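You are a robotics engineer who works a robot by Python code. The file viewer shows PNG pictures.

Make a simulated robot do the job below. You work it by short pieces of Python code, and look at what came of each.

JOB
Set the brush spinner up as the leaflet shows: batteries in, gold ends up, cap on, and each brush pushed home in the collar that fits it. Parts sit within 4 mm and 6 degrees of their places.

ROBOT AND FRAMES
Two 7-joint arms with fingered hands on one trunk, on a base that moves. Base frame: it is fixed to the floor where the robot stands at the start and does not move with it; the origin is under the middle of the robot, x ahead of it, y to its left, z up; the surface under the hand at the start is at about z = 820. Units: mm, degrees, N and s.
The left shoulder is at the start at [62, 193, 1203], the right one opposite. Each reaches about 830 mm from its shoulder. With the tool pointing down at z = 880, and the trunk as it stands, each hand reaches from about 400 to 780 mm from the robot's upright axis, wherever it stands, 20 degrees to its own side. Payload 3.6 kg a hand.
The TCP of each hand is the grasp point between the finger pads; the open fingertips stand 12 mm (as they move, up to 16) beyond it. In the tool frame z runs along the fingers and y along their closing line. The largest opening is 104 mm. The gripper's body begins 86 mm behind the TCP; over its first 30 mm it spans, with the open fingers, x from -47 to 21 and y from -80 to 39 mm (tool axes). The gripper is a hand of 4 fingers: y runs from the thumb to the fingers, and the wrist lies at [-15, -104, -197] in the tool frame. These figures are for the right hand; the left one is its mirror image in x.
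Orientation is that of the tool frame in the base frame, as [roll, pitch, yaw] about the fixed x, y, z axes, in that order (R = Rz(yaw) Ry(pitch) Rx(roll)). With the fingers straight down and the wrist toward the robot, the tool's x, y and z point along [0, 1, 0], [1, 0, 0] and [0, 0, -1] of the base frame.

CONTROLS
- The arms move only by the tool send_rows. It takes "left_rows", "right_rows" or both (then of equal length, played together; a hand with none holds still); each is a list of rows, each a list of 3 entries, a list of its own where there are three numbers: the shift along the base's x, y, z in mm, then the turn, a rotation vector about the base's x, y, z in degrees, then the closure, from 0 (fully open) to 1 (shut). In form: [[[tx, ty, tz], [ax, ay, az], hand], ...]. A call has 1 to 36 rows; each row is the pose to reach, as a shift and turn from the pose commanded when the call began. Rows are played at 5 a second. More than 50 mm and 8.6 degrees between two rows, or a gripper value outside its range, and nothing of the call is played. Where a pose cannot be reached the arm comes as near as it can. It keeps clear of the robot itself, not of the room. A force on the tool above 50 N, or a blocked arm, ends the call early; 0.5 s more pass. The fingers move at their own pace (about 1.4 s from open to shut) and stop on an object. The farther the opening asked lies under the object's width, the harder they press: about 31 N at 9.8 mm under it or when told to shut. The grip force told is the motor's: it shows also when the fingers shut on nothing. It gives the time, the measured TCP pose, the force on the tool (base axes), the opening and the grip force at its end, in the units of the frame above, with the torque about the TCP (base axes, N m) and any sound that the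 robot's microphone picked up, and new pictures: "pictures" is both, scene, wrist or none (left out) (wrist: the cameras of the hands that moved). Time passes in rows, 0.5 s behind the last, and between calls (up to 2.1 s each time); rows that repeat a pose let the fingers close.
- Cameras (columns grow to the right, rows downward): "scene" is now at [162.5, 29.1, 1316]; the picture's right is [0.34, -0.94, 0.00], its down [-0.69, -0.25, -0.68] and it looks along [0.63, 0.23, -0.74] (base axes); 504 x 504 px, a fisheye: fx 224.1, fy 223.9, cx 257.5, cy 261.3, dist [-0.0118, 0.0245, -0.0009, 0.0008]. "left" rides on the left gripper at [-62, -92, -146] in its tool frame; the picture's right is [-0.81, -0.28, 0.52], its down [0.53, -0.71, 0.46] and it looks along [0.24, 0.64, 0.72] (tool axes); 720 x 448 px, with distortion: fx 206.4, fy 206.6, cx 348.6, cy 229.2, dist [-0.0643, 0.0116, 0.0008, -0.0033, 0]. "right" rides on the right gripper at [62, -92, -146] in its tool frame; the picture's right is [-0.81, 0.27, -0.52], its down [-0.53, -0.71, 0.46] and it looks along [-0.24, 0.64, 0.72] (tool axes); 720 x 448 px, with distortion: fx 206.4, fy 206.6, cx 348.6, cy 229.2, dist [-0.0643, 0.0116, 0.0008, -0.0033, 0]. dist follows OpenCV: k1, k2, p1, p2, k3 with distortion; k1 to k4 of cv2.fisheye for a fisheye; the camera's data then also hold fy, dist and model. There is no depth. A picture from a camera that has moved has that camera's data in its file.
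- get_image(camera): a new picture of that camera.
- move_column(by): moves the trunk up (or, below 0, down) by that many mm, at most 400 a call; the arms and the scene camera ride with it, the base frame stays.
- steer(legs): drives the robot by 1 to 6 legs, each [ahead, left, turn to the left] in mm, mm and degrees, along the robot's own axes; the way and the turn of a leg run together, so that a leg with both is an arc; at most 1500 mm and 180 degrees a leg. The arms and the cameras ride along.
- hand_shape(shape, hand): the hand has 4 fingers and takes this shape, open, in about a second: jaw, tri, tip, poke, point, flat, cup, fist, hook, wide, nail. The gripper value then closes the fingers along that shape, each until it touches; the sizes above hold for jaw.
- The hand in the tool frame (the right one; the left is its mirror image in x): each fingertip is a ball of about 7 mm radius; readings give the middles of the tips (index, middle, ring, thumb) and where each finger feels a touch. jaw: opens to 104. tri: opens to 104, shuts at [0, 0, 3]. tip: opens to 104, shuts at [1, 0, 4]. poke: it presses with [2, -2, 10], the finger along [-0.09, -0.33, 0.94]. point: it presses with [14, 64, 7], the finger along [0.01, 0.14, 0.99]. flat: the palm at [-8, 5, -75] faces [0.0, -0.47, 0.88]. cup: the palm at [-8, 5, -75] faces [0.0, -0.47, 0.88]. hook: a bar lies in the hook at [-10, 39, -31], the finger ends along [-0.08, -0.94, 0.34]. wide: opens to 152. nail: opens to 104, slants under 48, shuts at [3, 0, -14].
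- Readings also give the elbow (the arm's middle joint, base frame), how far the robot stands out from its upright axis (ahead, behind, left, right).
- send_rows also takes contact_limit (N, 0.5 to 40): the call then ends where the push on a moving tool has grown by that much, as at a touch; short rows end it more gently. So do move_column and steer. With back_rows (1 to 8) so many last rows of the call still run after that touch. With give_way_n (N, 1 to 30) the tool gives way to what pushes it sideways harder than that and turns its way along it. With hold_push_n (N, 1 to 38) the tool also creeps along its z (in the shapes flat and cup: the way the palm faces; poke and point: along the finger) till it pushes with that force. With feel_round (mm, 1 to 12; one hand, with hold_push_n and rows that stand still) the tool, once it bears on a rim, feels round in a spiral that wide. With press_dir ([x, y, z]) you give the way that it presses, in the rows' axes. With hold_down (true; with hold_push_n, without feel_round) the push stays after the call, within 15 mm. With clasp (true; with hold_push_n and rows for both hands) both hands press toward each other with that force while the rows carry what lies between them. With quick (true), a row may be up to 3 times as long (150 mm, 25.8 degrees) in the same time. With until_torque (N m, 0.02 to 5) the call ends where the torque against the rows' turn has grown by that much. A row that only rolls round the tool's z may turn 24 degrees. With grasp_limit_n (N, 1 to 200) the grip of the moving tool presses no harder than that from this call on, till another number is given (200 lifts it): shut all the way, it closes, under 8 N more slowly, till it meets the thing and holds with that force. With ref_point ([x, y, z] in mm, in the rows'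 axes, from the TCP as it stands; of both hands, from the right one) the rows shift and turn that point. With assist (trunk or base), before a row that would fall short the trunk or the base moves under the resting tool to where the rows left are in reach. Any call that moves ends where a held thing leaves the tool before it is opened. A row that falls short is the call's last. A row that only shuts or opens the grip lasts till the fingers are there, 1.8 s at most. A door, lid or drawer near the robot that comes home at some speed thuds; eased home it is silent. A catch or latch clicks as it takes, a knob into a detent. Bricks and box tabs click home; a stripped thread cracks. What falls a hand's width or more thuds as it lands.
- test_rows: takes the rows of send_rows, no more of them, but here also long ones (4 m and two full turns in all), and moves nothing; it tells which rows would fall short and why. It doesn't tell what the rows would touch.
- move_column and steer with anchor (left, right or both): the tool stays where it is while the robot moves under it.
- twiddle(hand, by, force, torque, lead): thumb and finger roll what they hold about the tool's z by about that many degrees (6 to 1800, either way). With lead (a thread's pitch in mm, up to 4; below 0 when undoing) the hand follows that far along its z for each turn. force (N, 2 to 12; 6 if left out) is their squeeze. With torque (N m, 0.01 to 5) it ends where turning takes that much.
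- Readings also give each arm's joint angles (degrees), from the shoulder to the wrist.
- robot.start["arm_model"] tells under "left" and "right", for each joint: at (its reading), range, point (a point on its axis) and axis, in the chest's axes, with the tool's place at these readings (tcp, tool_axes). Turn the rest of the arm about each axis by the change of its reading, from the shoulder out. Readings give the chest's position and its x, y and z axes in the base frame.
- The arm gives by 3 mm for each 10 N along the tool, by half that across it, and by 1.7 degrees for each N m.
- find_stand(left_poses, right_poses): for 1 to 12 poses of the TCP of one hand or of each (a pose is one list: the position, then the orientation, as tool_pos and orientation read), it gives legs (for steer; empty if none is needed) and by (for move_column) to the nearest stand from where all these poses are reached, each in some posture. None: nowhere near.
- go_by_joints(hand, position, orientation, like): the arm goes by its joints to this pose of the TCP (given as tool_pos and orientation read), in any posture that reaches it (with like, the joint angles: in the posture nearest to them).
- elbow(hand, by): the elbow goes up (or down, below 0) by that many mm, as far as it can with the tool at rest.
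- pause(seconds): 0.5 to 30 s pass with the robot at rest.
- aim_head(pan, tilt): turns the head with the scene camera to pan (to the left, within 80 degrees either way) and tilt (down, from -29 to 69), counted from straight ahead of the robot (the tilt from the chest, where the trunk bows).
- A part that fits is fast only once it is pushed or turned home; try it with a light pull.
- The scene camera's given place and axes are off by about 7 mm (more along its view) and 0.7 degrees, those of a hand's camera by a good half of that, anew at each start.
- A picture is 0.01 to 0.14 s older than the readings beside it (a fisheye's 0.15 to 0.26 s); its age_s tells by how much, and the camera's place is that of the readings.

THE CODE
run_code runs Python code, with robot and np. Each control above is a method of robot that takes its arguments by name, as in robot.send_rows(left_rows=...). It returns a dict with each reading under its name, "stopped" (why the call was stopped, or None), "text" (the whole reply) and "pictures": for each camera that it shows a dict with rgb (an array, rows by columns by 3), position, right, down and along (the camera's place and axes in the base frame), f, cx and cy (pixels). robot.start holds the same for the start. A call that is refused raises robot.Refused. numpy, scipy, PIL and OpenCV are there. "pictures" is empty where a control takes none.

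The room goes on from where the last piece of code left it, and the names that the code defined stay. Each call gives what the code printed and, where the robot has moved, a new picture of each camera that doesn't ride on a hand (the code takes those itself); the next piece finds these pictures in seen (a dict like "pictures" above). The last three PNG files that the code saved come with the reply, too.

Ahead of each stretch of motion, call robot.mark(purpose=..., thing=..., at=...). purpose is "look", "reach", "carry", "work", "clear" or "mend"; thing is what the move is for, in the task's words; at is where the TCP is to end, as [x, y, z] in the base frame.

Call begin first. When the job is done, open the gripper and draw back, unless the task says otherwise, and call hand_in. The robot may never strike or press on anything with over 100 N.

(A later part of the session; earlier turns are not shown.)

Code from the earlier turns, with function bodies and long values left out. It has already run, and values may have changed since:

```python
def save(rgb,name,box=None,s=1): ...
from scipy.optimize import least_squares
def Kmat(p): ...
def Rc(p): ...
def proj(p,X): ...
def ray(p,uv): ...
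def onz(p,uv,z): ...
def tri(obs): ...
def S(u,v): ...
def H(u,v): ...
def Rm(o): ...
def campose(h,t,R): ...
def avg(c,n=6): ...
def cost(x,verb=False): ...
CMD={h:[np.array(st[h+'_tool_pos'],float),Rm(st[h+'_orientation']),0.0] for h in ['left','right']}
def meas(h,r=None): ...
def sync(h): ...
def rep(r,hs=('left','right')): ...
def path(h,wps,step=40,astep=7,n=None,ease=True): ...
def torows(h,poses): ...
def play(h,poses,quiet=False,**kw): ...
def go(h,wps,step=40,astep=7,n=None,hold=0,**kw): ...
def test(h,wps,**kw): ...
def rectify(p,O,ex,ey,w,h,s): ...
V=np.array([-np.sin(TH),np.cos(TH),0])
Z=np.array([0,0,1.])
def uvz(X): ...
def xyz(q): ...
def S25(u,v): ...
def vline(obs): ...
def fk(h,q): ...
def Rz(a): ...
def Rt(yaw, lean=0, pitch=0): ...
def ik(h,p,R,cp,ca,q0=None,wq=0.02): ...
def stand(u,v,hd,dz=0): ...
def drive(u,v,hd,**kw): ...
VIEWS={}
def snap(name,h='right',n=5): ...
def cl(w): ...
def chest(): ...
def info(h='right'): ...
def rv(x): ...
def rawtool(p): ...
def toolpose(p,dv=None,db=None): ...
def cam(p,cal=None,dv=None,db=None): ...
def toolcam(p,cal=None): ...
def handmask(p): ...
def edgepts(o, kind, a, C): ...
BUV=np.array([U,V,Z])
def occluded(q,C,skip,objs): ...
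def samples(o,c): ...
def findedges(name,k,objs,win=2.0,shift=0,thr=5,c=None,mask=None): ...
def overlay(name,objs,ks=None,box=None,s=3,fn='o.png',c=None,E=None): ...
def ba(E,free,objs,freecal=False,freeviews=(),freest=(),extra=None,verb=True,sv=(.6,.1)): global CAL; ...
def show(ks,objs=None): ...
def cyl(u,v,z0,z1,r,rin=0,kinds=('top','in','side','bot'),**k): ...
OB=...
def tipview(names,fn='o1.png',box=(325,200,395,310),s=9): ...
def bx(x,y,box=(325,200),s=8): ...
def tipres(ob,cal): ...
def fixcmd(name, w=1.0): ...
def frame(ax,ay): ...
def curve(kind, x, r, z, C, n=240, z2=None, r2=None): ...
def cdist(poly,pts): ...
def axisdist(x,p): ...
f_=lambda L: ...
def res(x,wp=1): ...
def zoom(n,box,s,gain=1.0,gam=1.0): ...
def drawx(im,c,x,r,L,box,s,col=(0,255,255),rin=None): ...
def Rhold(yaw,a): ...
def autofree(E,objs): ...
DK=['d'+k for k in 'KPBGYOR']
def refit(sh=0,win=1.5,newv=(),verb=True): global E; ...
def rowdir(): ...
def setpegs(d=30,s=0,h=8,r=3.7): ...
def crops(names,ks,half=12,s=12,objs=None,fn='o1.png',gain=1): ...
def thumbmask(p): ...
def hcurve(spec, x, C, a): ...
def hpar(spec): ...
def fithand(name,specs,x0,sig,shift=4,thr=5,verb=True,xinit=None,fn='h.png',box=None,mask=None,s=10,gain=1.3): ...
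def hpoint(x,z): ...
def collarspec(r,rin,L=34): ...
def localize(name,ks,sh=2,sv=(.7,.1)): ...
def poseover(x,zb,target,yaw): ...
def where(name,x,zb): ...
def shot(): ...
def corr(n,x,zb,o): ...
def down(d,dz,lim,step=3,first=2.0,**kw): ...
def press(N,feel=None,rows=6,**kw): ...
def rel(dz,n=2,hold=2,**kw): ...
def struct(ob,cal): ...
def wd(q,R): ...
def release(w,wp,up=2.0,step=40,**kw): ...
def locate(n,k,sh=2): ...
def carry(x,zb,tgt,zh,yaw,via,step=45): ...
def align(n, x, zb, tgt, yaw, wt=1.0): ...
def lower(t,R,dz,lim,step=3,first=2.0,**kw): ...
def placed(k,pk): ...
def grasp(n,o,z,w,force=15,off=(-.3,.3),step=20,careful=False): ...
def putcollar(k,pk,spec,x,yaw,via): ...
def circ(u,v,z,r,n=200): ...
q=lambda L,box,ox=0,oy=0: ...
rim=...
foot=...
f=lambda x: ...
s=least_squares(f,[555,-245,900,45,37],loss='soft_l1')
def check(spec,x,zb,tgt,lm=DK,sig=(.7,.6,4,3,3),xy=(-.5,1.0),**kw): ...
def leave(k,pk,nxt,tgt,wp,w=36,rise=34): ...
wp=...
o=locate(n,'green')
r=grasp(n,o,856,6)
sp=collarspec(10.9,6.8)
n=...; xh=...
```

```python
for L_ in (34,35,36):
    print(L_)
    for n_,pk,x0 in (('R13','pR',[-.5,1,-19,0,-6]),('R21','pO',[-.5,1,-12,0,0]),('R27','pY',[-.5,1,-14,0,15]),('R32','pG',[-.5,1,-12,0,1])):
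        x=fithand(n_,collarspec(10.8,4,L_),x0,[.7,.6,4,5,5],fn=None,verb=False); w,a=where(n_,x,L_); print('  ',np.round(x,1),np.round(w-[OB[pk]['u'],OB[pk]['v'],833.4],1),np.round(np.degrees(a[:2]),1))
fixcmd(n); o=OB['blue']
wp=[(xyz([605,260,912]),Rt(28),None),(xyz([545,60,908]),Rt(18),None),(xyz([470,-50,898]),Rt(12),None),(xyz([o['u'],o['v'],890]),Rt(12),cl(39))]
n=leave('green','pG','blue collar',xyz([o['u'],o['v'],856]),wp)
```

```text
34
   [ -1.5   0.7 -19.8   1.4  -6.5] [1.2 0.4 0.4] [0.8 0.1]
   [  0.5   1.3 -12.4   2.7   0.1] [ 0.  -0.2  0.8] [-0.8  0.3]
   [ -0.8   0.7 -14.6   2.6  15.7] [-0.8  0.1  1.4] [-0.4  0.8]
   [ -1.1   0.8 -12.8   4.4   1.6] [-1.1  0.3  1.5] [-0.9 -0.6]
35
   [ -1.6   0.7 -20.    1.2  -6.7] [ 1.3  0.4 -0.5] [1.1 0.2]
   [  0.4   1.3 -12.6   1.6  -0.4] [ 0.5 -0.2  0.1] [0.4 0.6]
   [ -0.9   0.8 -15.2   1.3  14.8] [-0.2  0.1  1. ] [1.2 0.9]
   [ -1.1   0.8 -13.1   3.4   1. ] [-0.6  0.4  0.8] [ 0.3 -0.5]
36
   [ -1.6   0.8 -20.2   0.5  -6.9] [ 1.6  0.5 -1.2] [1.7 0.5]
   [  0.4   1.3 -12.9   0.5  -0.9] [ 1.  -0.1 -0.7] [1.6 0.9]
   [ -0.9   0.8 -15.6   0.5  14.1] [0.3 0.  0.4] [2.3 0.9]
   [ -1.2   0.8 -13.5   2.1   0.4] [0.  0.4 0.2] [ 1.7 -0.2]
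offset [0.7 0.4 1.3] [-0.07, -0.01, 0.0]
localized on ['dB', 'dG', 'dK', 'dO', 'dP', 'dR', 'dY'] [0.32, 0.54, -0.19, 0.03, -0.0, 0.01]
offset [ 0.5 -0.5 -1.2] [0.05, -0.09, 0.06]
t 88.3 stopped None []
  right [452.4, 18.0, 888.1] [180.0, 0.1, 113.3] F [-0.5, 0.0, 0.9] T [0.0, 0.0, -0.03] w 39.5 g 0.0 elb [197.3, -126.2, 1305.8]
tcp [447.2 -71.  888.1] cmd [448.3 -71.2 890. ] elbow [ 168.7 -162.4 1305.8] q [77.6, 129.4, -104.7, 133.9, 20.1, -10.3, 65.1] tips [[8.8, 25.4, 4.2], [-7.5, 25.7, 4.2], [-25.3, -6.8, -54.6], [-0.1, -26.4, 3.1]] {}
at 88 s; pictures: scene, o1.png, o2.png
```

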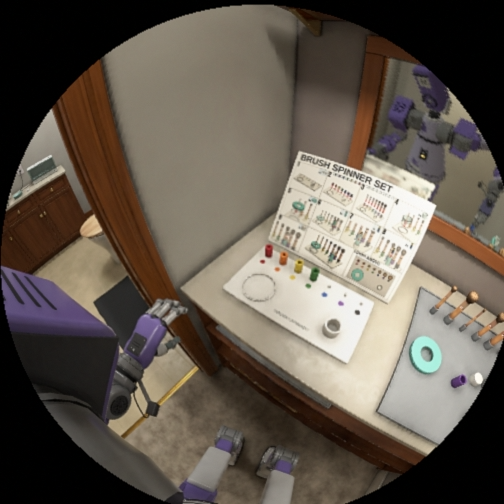

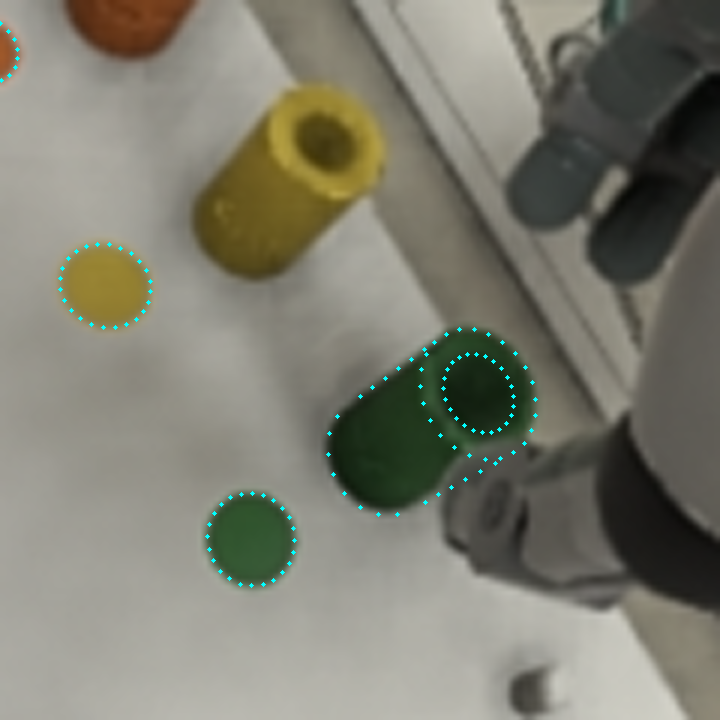

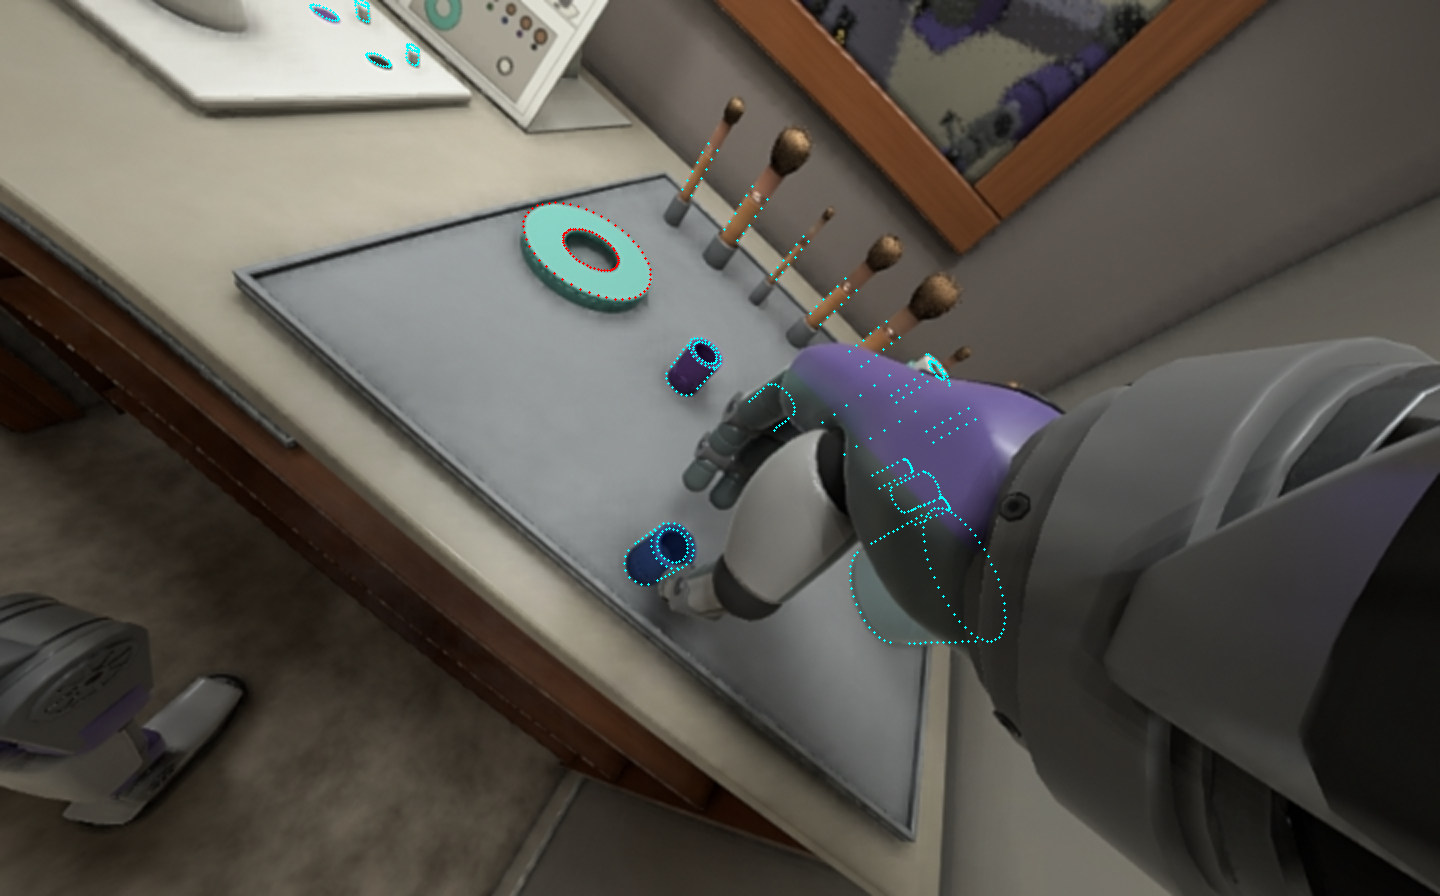

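```python
print(n); o=locate(n,'blue'); r=grasp(n,o,856,8)
n=shot(); sp=collarspec(11.8,8.6,34.8); xh=fithand(n,sp,[-.5,1,-12,0,0],[.7,.6,8,3,3],shift=5,fn='h1.png')
if 12<r['right_width']<25 and not r['stopped']:
    t0_=CMD['right'][0].copy(); xh[3]*=.5
    n,xh=putcollar('blue','pB',sp,xh,30,[(t0_+Z*30,None,None),(xyz([475,-48,900]),None,None),(xyz([548,62,912]),Rt(18),None),(xyz([615,260,914]),Rt(26),None)])
```

```text
R34
located blue 448.5 -72.4 was 448.3 -71.2 n 49
offset [-0.4  0.1 -1.1] [-0.18, -0.07, -0.06]
t 90.6 stopped None []
  right [453.0, 17.6, 856.9] [-179.9, 0.2, 113.3] F [0.1, -0.4, -0.7] T [0.0, -0.03, -0.01] w 16.2 g 15.3 elb [197.7, -136.3, 1270.3]
tcp [447.7 -71.5 856.9] cmd [448.1 -72.2 856. ] elbow [ 167.2 -172.4 1270.3] q [85.8, 125.7, -113.8, 130.6, 16.1, -12.2, 64.9] tips [[8.3, 13.2, 4.0], [-9.2, 13.5, 4.5], [-24.8, -7.1, -59.8], [0.5, -14.5, 2.2]] {'right_touch': [[5.9, 10.6, 4.5], [-6.0, 10.0, 4.1], None, [1.0, -9.7, 2.1]]}
in hand [-0.04, 1.03, -11.47, 1.13, -0.26] sd [0.3 0.5 0.9 1.1 0.7] n 44 med 0.17
t 94.0 stopped None []
  right [543.9, 547.3, 877.5] [179.6, -0.3, 131.5] F [0.0, -0.3, 0.6] T [-0.01, 0.02, -0.01] w 15.0 g 15.4 elb [473.1, 178.6, 1055.2]
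tcp [640.6 430.1 877.5] cmd [641.6 430.1 876. ] elbow [ 498.9   82.4 1055.2] q [81.7, 28.9, -70.3, 100.9, 32.0, -74.3, 55.3] tips [[8.0, 13.0, 4.7], [-9.2, 13.5, 4.5], [-24.9, -4.2, -66.5], [-1.3, -15.5, 2.3]] {'right_touch': [[5.1, 11.5, 3.9], [-6.0, 11.5, 4.5], None, [0.0, -11.0, 3.2]]}
localized on ['dB', 'dG', 'dK', 'dO', 'dP', 'dR', 'dY'] [0.11, 0.59, 0.37, -0.0, 0.0, -0.0]
in hand [-0.75, 0.87, -11.4, 1.63, 0.77] sd [0.3 0.5 0.8 1.  0.7] n 44 med 0.12
R36 foot [641.7 430.8 852.2] off [-0.84, 0.15] tilt [-1.7, 0.3]
offset [-0.4  0.7  2.2] [-0.11, 0.22, 0.12]
t 96.3 stopped stopped in row 8 (right hand): the force on the tool changed by as much as was asked; the commanded pose now lies on the row's line, as far along as the tool got []
  right [545.3, 549.0, 860.5] [178.3, 0.7, 131.3] F [0.2, -0.2, 2.1] T [0.01, 0.01, -0.04] w 15.0 g 14.7 elb [468.2, 174.4, 1047.0]
tcp [642.3 431.5 860.5] cmd [642.3 431.5 860.5] elbow [ 493.3   79.3 1047. ] q [79.6, 28.6, -71.4, 100.2, 27.8, -72.5, 56.1] tips [[8.0, 13.0, 4.7], [-9.2, 13.5, 4.5], [-24.9, -4.2, -66.5], [-1.3, -15.5, 2.3]] {'right_touch': [[5.2, 9.8, 4.1], [-6.2, 10.5, 6.1], None, [0.2, -10.8, 3.1]]}
localized on ['dB', 'dG', 'dK', 'dO', 'dP', 'dR', 'dY'] [0.22, -0.67, -0.14, 0.0, -0.0, 0.06]
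in hand [-1.06, 0.79, -11.62, 1.35, 1.31] sd [0.3 0.5 0.9 1.  0.7] n 46 med 0.14
R37 foot [642.9 430.7 834.8] off [0.4, 0.06] tilt [0.0, 0.7]
at 96 s; pictures: scene, h1.png, h0.png, h.png
```

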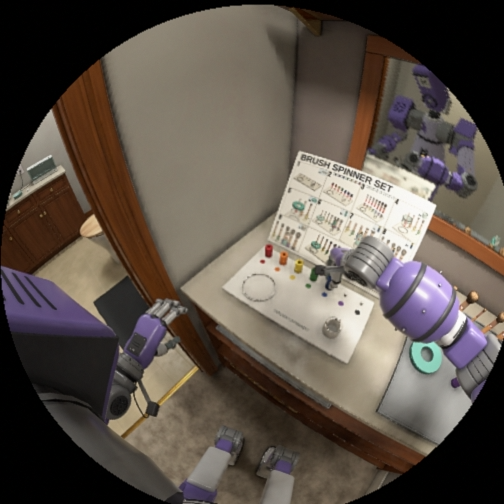

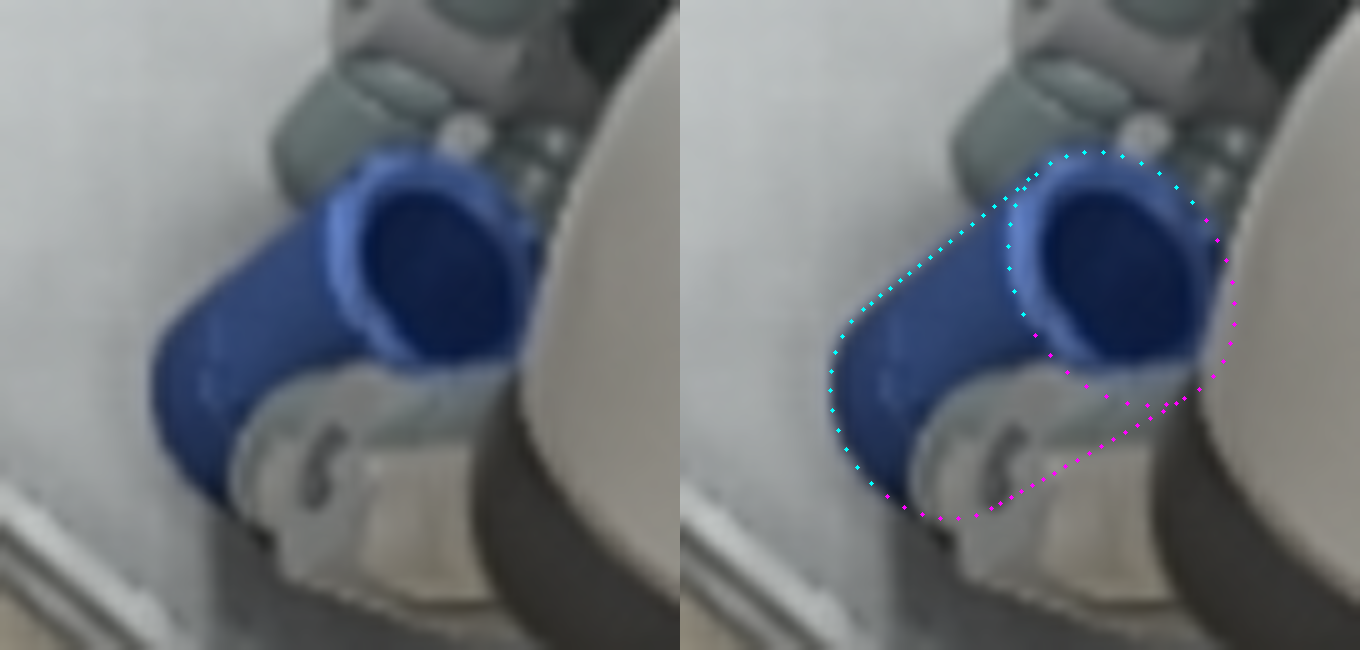

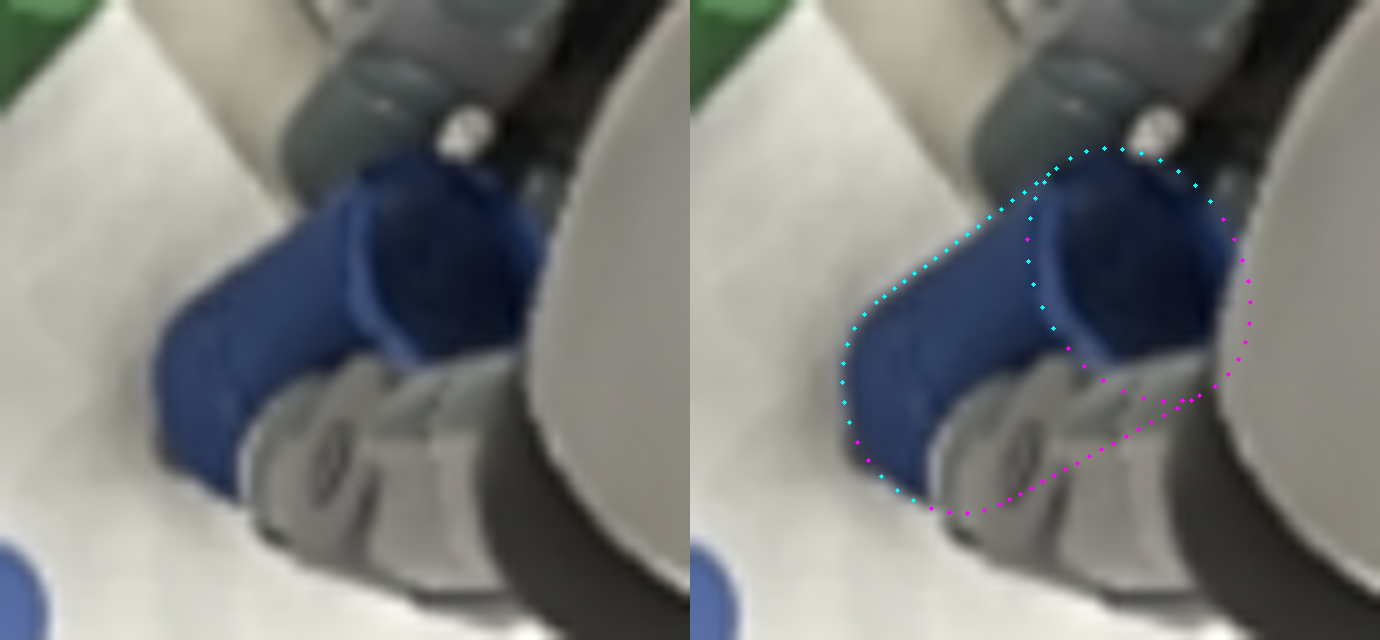

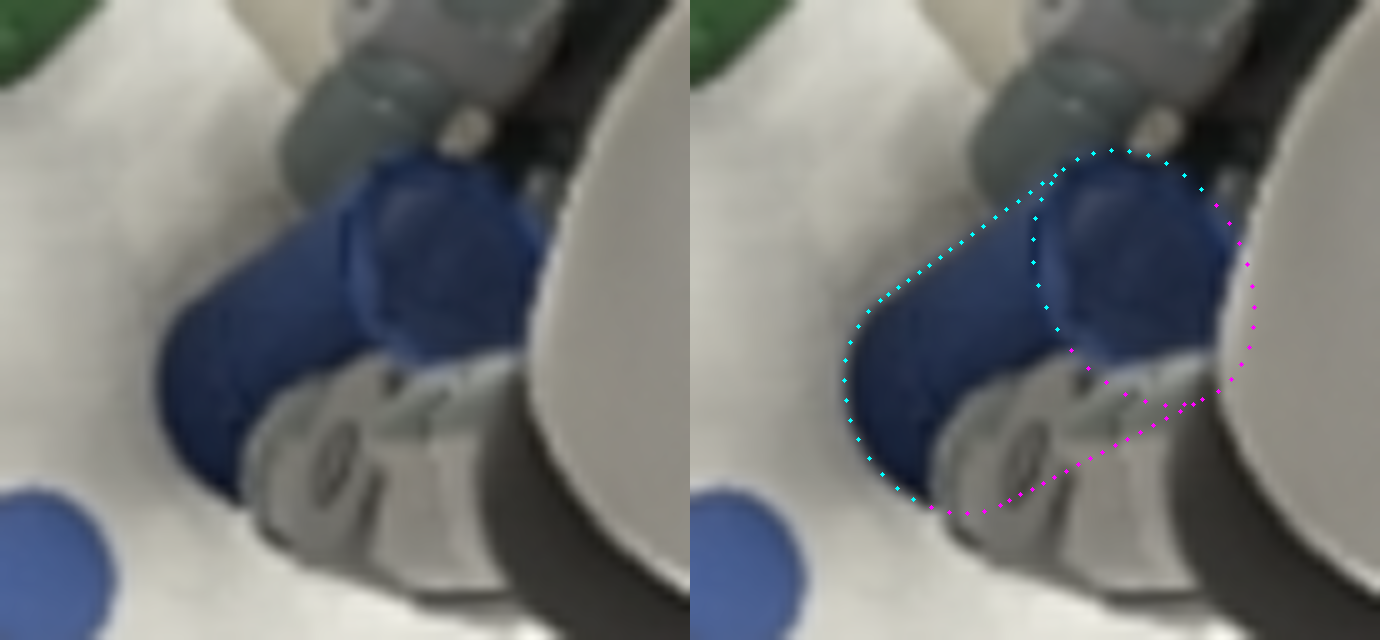

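```python
fixcmd(n); o=OB['purple']
wp=[(xyz([620,220,908]),Rt(20),None),(xyz([590,20,900]),Rt(10),None),(xyz([o['u'],o['v'],890]),Rt(10),cl(42))]
n=leave('blue','pB','purple collar',xyz([o['u'],o['v'],856]),wp,w=38)
if n:
    o=locate(n,'purple'); r=grasp(n,o,856,10)
    n=shot(); sp=collarspec(13.2,9.9,34.8); xh=fithand(n,sp,[-.5,1,-12,0,0],[.7,.6,8,3,3],shift=5,fn='h1.png')
    if 14<r['right_width']<28 and not r['stopped']:
        t0_=CMD['right'][0].copy(); xh[3]*=.5
        n,xh=putcollar('purple','pP',sp,xh,25,[(t0_+Z*28,None,None),(xyz([595,40,902]),None,None),(xyz([625,220,908]),Rt(20),None)])
```

```text
offset [-0.7 -0.6  0.1] [-0.02, -0.03, 0.09]
localized on ['dB', 'dG', 'dK', 'dO', 'dP', 'dR', 'dY'] [0.05, 0.38, -0.56, -0.02, -0.01, 0.03]
offset [ 0.1 -1.1  0.8] [0.08, -0.1, 0.01]
t 101.3 stopped None []
  right [574.0, 101.7, 886.9] [179.9, 0.1, 110.9] F [-0.1, 0.1, 0.2] T [0.01, -0.01, 0.01] w 41.5 g 0.1 elb [314.7, -114.5, 1259.2]
tcp [582.8 -12.7 886.9] cmd [584.3 -14.  890. ] elbow [ 286.2 -173.9 1259.2] q [61.4, 107.1, -72.1, 124.8, 38.7, -27.4, 64.9] tips [[8.6, 27.5, 2.9], [-8.7, 27.8, 2.9], [-24.7, -7.3, -55.1], [-0.4, -29.2, 2.4]] {}
located purple 584.0 -14.3 was 584.3 -14.0 n 51
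offset [-1.   1.2 -2.4] [-0.06, -0.13, -0.36]
t 103.7 stopped None []
  right [575.5, 100.7, 858.2] [-180.0, 0.2, 111.1] F [-1.0, -0.3, -0.8] T [0.01, -0.01, -0.02] w 17.7 g 12.8 elb [327.6, -108.4, 1241.1]
tcp [584.1 -14.  858.2] cmd [583.7 -14.1 856. ] elbow [ 300.  -170.5 1241.1] q [62.4, 103.1, -77.1, 121.8, 30.3, -26.7, 70.5] tips [[9.3, 13.7, 4.1], [-9.3, 15.3, 4.6], [-26.2, -7.6, -59.7], [0.8, -16.8, 3.3]] {'right_touch': [[7.1, 9.5, 4.0], [-8.1, 10.5, 3.5], None, [-1.4, -11.7, 2.8]]}
in hand [-0.95, 0.78, -11.15, 0.74, 1.89] sd [0.3 0.5 0.9 1.1 0.6] n 42 med 0.09
t 106.5 stopped None []
  right [558.4, 499.3, 875.6] [179.6, 2.0, 126.8] F [-0.1, 0.4, -0.4] T [0.01, 0.0, 0.02] w 17.0 g 14.8 elb [466.6, 140.0, 1050.9]
tcp [645.4 380.2 875.6] cmd [643.7 381.3 876.3] elbow [ 485.    45.9 1050.9] q [78.4, 35.3, -67.8, 107.2, 29.4, -78.0, 57.2] tips [[8.9, 13.1, 3.6], [-9.2, 14.3, 3.9], [-24.9, -4.4, -65.2], [0.2, -17.8, 2.7]] {'right_touch': [[5.8, 9.5, 3.9], [-7.5, 10.1, 4.5], None, [-0.5, -13.2, 3.7]]}
localized on ['dB', 'dG', 'dK', 'dO', 'dP', 'dR', 'dY'] [-0.06, -0.48, 0.25, -0.02, 0.01, 0.02]
in hand [-1.52, 0.57, -11.49, 2.66, 2.44] sd [0.3 0.5 0.9 1.3 0.7] n 41 med 0.17
R41 foot [644.6 377.8 850.6] off [-0.27, -2.85] tilt [-2.2, -0.6]
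offset [ 0.5 -2.   0.2] [-0.07, -0.08, 0.47]
t 108.8 stopped stopped in row 8 (right hand): the force on the tool changed by as much as was asked; the commanded pose now lies on the row's line, as far along as the tool got []
  right [556.4, 501.5, 860.2] [177.6, 2.2, 126.1] F [0.0, -0.7, 1.5] T [-0.04, -0.01, 0.0] w 16.9 g 14.7 elb [461.4, 138.3, 1040.7]
tcp [643.9 382.8 860.2] cmd [643.9 382.8 860.2] elbow [ 479.6   45.2 1040.7] q [76.1, 34.7, -68.7, 106.7, 24.6, -76.1, 59.1] tips [[8.9, 13.1, 3.6], [-9.2, 14.3, 3.9], [-24.9, -4.4, -65.2], [0.2, -17.8, 2.7]] {'right_touch': [[6.3, 9.2, 3.9], [-7.7, 11.6, 4.0], None, [-1.9, -13.6, 2.9]]}
localized on ['dB', 'dG', 'dK', 'dO', 'dP', 'dR', 'dY'] [0.2, 0.2, -0.07, -0.0, -0.0, 0.05]
in hand [-1.91, 0.44, -11.58, 2.91, 2.51] sd [0.3 0.5 0.8 1.2 0.7] n 42 med 0.13
R42 foot [644.9 381.2 834.8] off [0.01, 0.53] tilt [-0.6, 0.1]
at 109 s; pictures: scene, h1.png, h0.png, h.png
```

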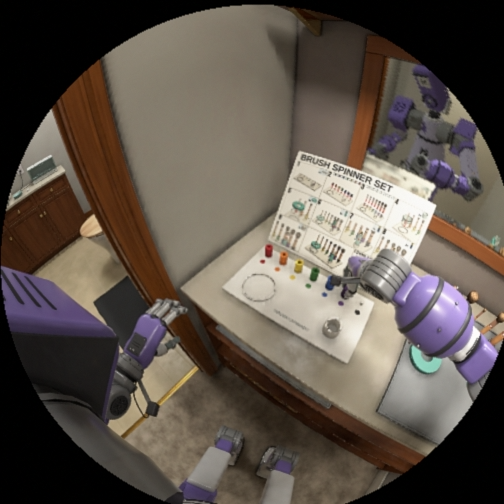

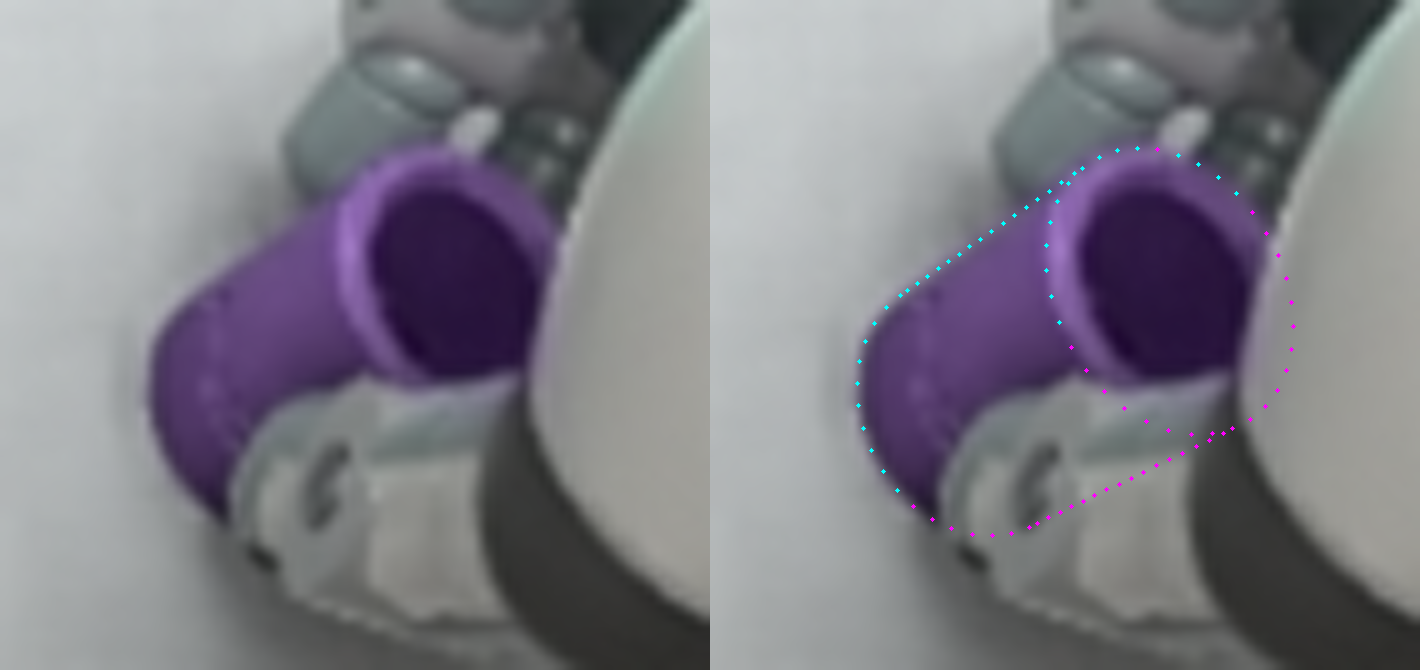

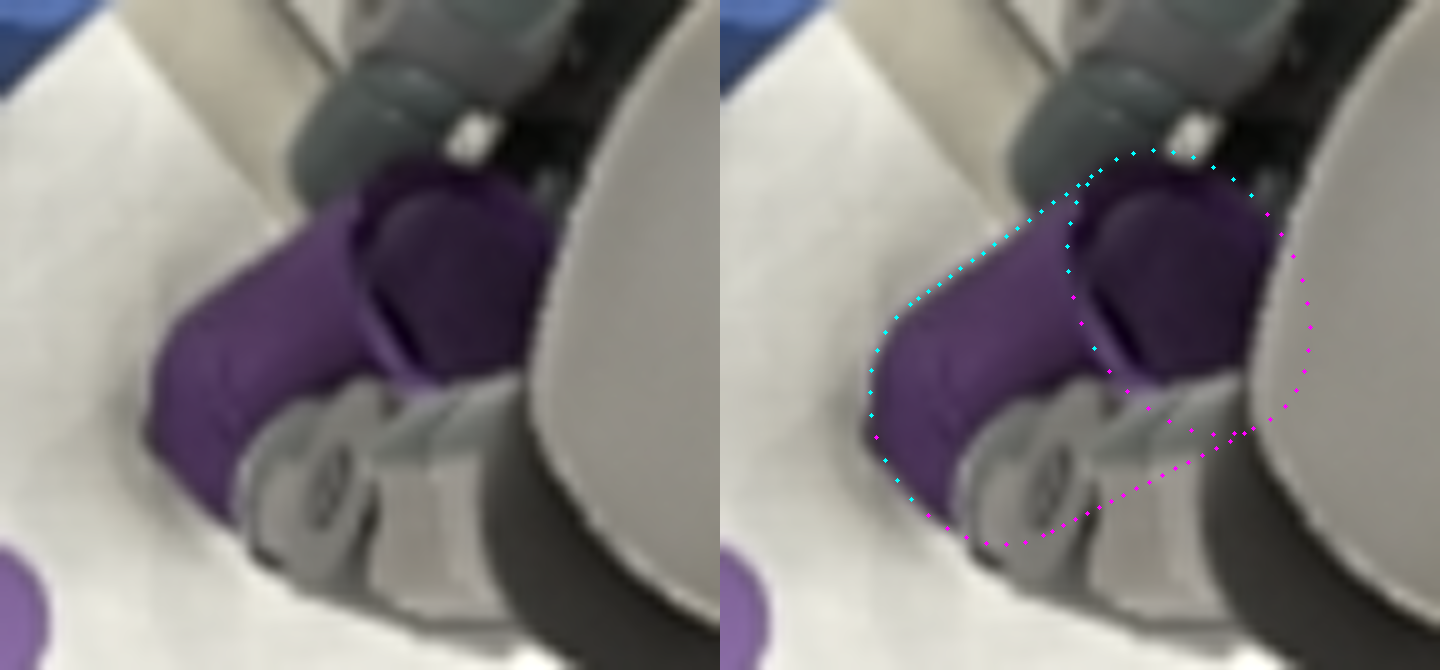

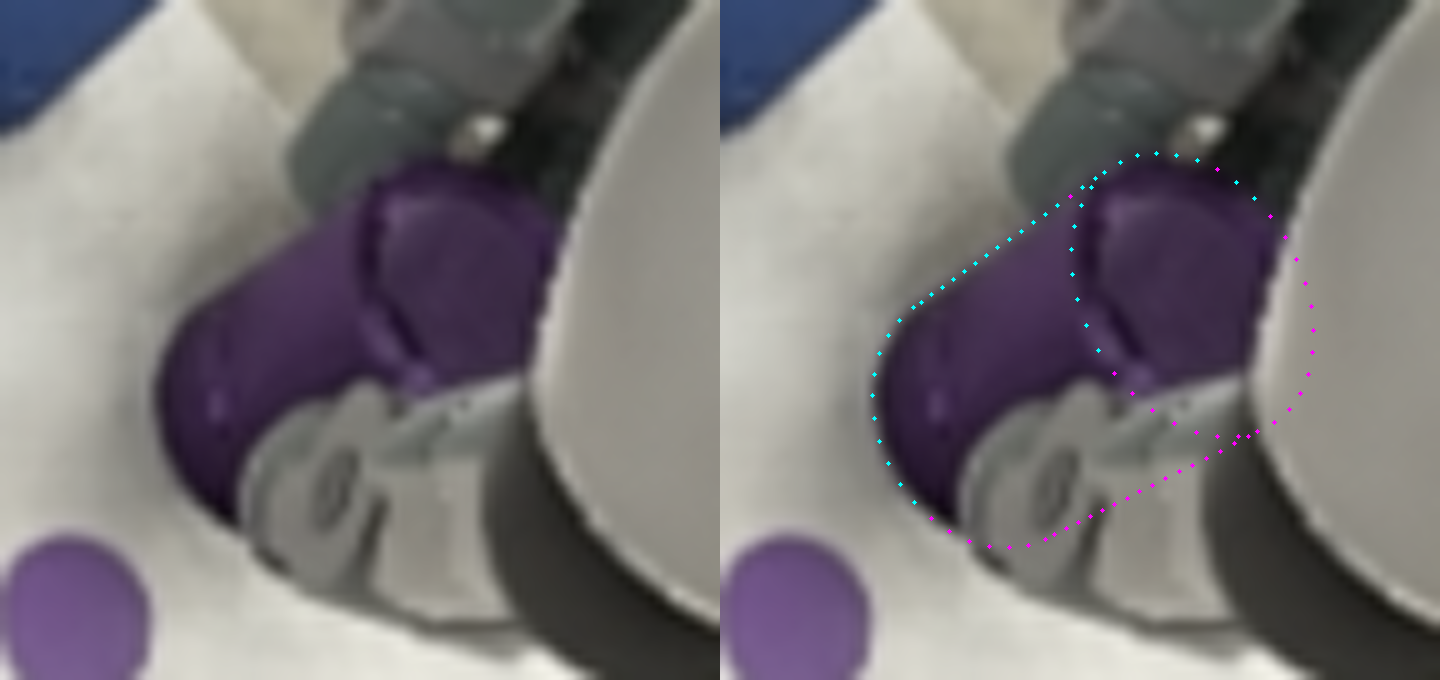

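```python
fixcmd(n); o=OB['black']
wp=[(xyz([640,190,950]),Rt(0),None),(xyz([660,-40,995]),Rt(-40),None),(xyz([682,-200,985]),Rt(-70),None),(xyz([o['u'],o['v'],935]),Rt(-75),cl(42)),(xyz([o['u'],o['v'],900]),Rt(-75),cl(42))]
n2=leave('purple','pP','black collar',xyz([o['u'],o['v'],856]),wp,w=40)
```

```text
offset [-0.1  0.   0.4] [-0.0, -0.03, -0.0]
localized on ['dB', 'dG', 'dK', 'dO', 'dP', 'dR', 'dY'] [0.81, 0.4, -0.2, -0.02, -0.02, 0.02]
offset [ 0.3  0.2 -2. ] [0.04, 0.07, 0.03]
t 115.0 stopped None []
  right [718.6, -109.3, 900.9] [-180.0, 0.1, 26.4] F [-0.1, 0.1, -0.2] T [0.0, 0.0, 0.0] w 41.4 g 0.0 elb [381.8, -80.4, 1173.2]
tcp [ 683.3 -248.   900.9] cmd [ 684.3 -250.1  900. ] elbow [ 358.6 -153.7 1173.2] q [59.0, 84.3, -48.1, 74.4, 50.8, -72.9, 91.7] tips [[8.8, 28.3, 4.1], [-8.3, 27.9, 4.0], [-24.6, -6.1, -56.5], [0.4, -28.7, 3.9]] {}
at 115 s; pictures: scene, o1.png, o2.png
```

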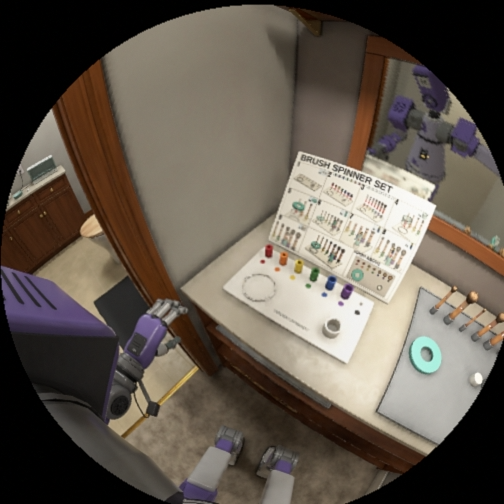

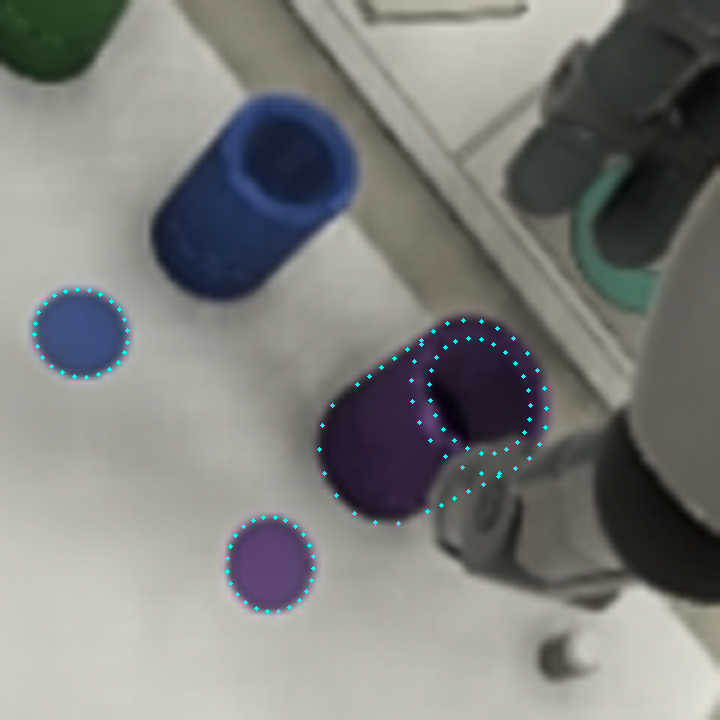

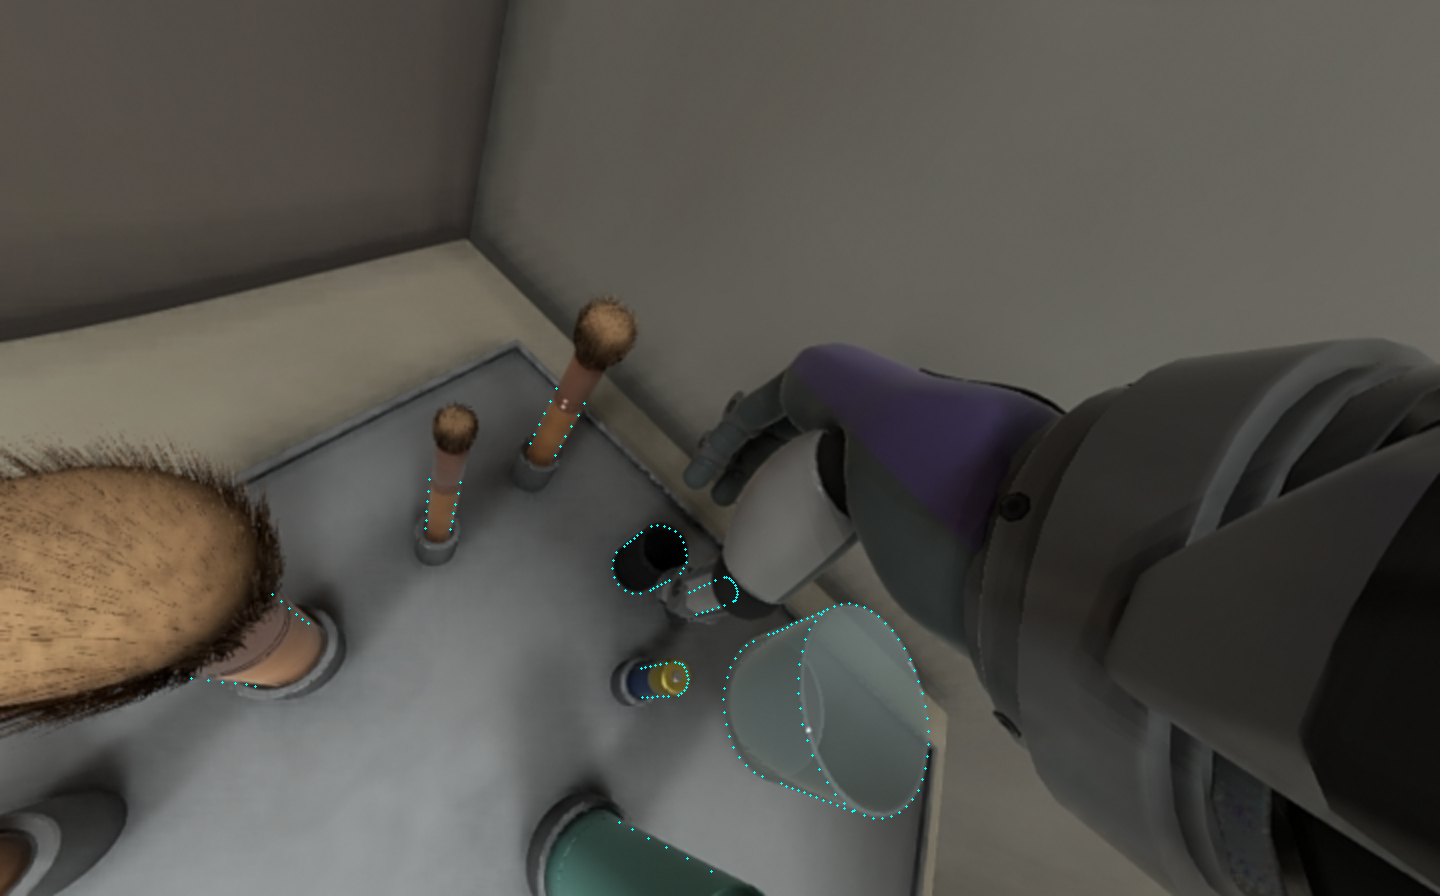

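```python
n=n2; o=locate(n,'black'); r=grasp(n,o,857,12,careful=True,step=12)
n=shot(); sp=collarspec(14.6,11.5,34.8); xh=fithand(n,sp,[-.5,1,-11,0,0],[.7,.6,8,2,2],shift=5,fn='h1.png',gain=2.5,thr=3)
_=overlay(n,OB,['bat1','bat2','body','b6','b7'],s=2,fn='o2.png')
```

```text
located black 684.7 -251.7 was 684.3 -250.1 n 24
offset [0.2 1.3 1.5] [-0.02, 0.07, 0.09]
t 117.2 stopped None []
  right [720.0, -113.9, 855.3] [179.9, 0.1, 26.4] F [-0.2, -0.4, 0.5] T [-0.02, 0.01, 0.02] w 41.4 g 0.1 elb [395.5, -70.9, 1153.9]
t 118.5 stopped None []
  right [720.1, -113.8, 855.6] [-179.9, 0.1, 26.5] F [0.5, 0.6, -0.3] T [-0.02, -0.01, 0.0] w 22.2 g 16.0 elb [395.5, -70.9, 1153.9]
tcp [ 683.8 -252.7  855.6] cmd [ 684.9 -251.4  857. ] elbow [ 373.9 -147.  1153.9] q [60.6, 80.8, -55.1, 69.4, 49.7, -67.1, 93.9] tips [[9.0, 17.1, 3.9], [-9.2, 17.0, 2.4], [-24.9, -7.4, -60.7], [0.0, -18.2, 1.8]] {'right_touch': [[7.2, 12.7, 4.1], [-6.1, 13.4, 2.8], None, [1.1, -13.0, 2.9]]}
in hand [0.25, 1.25, -12.89, 0.71, -2.77] sd [0.3 0.5 0.9 1.  0.7] n 40 med 0.09
at 119 s; pictures: scene, h1.png, o2.png
```

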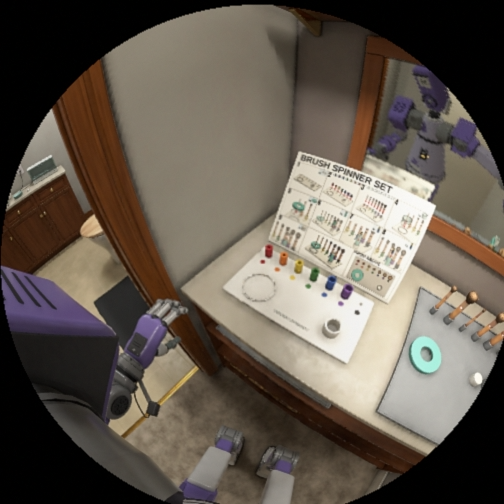

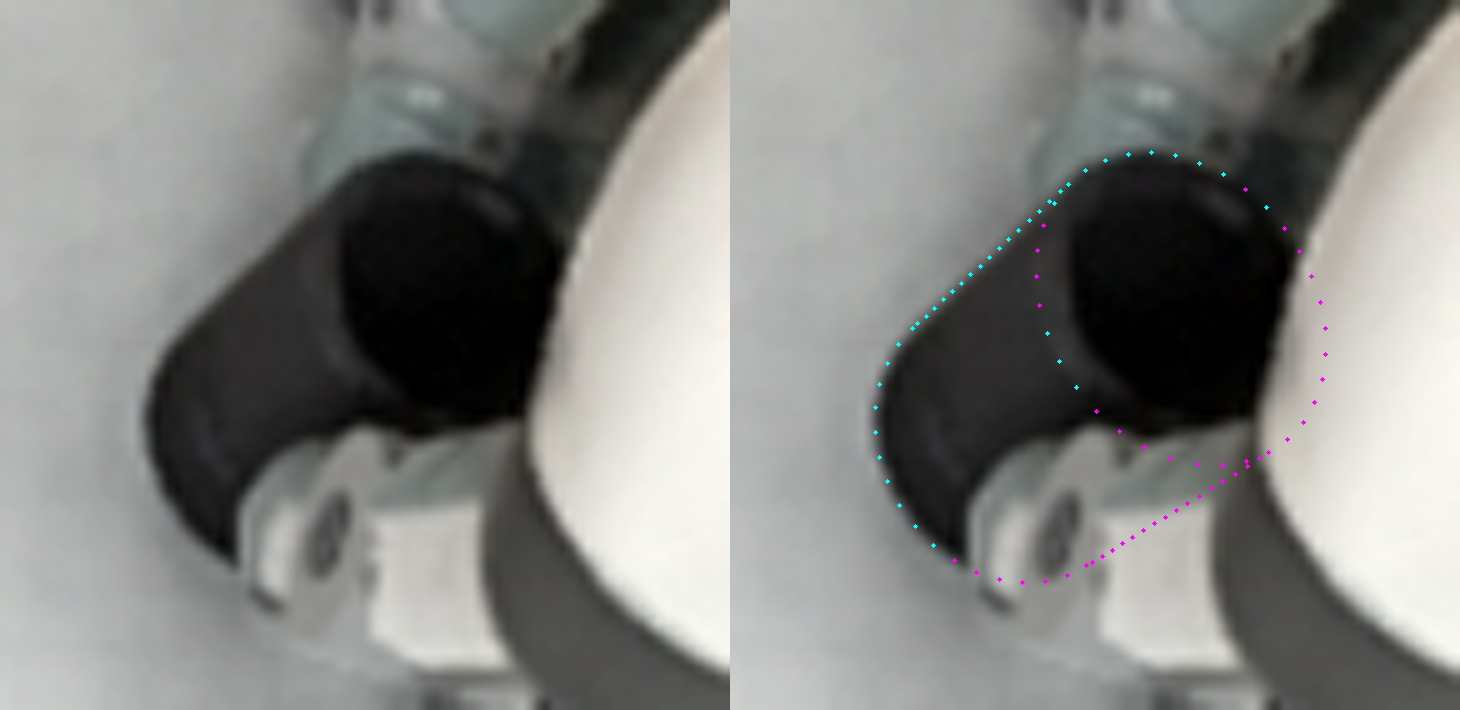

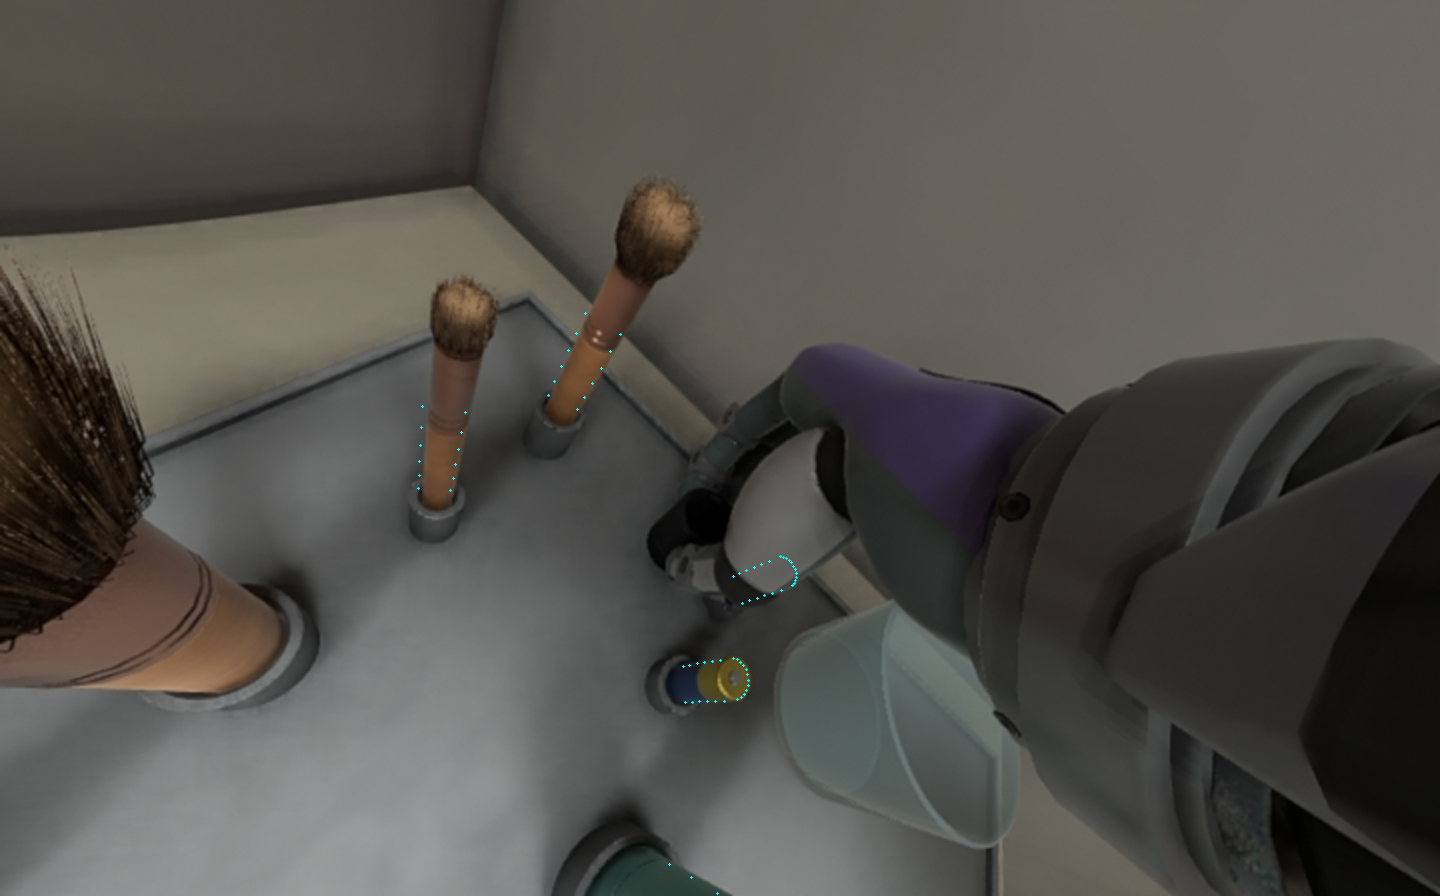

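```python
t0_=CMD['right'][0].copy(); xh[3]*=.5
n,xh=putcollar('black','pK',sp,xh,22,[(t0_+Z*50,None,None),(t0_+Z*95+V*8,None,None),(xyz([682,-185,995]),Rt(-68),None),(xyz([665,-40,998]),Rt(-38),None),(xyz([645,170,945]),Rt(2),None)])
```

```text
t 123.0 stopped None []
  right [568.2, 449.3, 873.5] [179.5, -2.8, 123.3] F [0.0, 0.1, 0.1] T [0.0, -0.02, 0.05] w 21.1 g 14.9 elb [456.0, 85.8, 1053.5]
tcp [645.2 329.3 873.5] cmd [646.2 329.9 874.6] elbow [ 464.    -5.2 1053.5] q [72.6, 44.7, -62.2, 112.4, 32.0, -73.0, 58.3] tips [[9.8, 16.9, 4.0], [-9.3, 16.9, 3.4], [-25.0, -4.1, -66.0], [0.0, -18.2, 1.8]] {'right_touch': [[7.5, 13.6, 4.4], [-5.5, 13.3, 2.8], None, [1.1, -13.0, 2.7]]}
localized on ['dB', 'dG', 'dK', 'dO', 'dP', 'dR', 'dY'] [0.1, 0.66, 0.19, 0.0, -0.0, 0.01]
in hand [0.77, 1.35, -12.15, 1.07, -1.71] sd [0.3 0.5 0.9 1.2 0.8] n 40 med 0.09
R46 foot [645.8 331.4 848.6] off [-1.4, 0.66] tilt [-1.0, 0.8]
offset [-0.9 -0.1 -0.7] [0.05, -0.03, -0.03]
t 125.2 stopped stopped in row 7 (right hand): the force on the tool changed by as much as was asked; the commanded pose now lies on the row's line, as far along as the tool got []
  right [569.8, 449.1, 859.2] [178.5, -2.0, 123.4] F [-0.3, -0.1, 1.3] T [-0.01, -0.01, -0.01] w 21.2 g 14.9 elb [450.3, 82.4, 1044.8]
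tcp [646.8 328.7 859.2] cmd [646.8 328.7 859.2] elbow [ 457.7   -7.4 1044.8] q [70.8, 44.2, -62.9, 111.5, 28.5, -71.4, 58.8] tips [[9.8, 16.9, 4.0], [-8.6, 17.0, 3.2], [-25.0, -4.1, -66.0], [0.0, -18.2, 1.8]] {'right_touch': [[8.8, 13.0, 4.0], [-5.7, 11.3, 3.0], None, [0.6, -12.8, 2.0]]}
localized on ['dB', 'dG', 'dK', 'dO', 'dP', 'dR', 'dY'] [0.2, 0.59, 0.18, -0.02, -0.01, 0.04]
in hand [0.75, 1.35, -12.6, 1.62, -2.04] sd [0.3 0.5 0.9 1.2 0.8] n 40 med 0.11
R47 foot [647.1 330.9 834.7] off [-0.11, 0.13] tilt [-0.1, -0.1]
at 125 s; pictures: scene, h0.png, h.png
```

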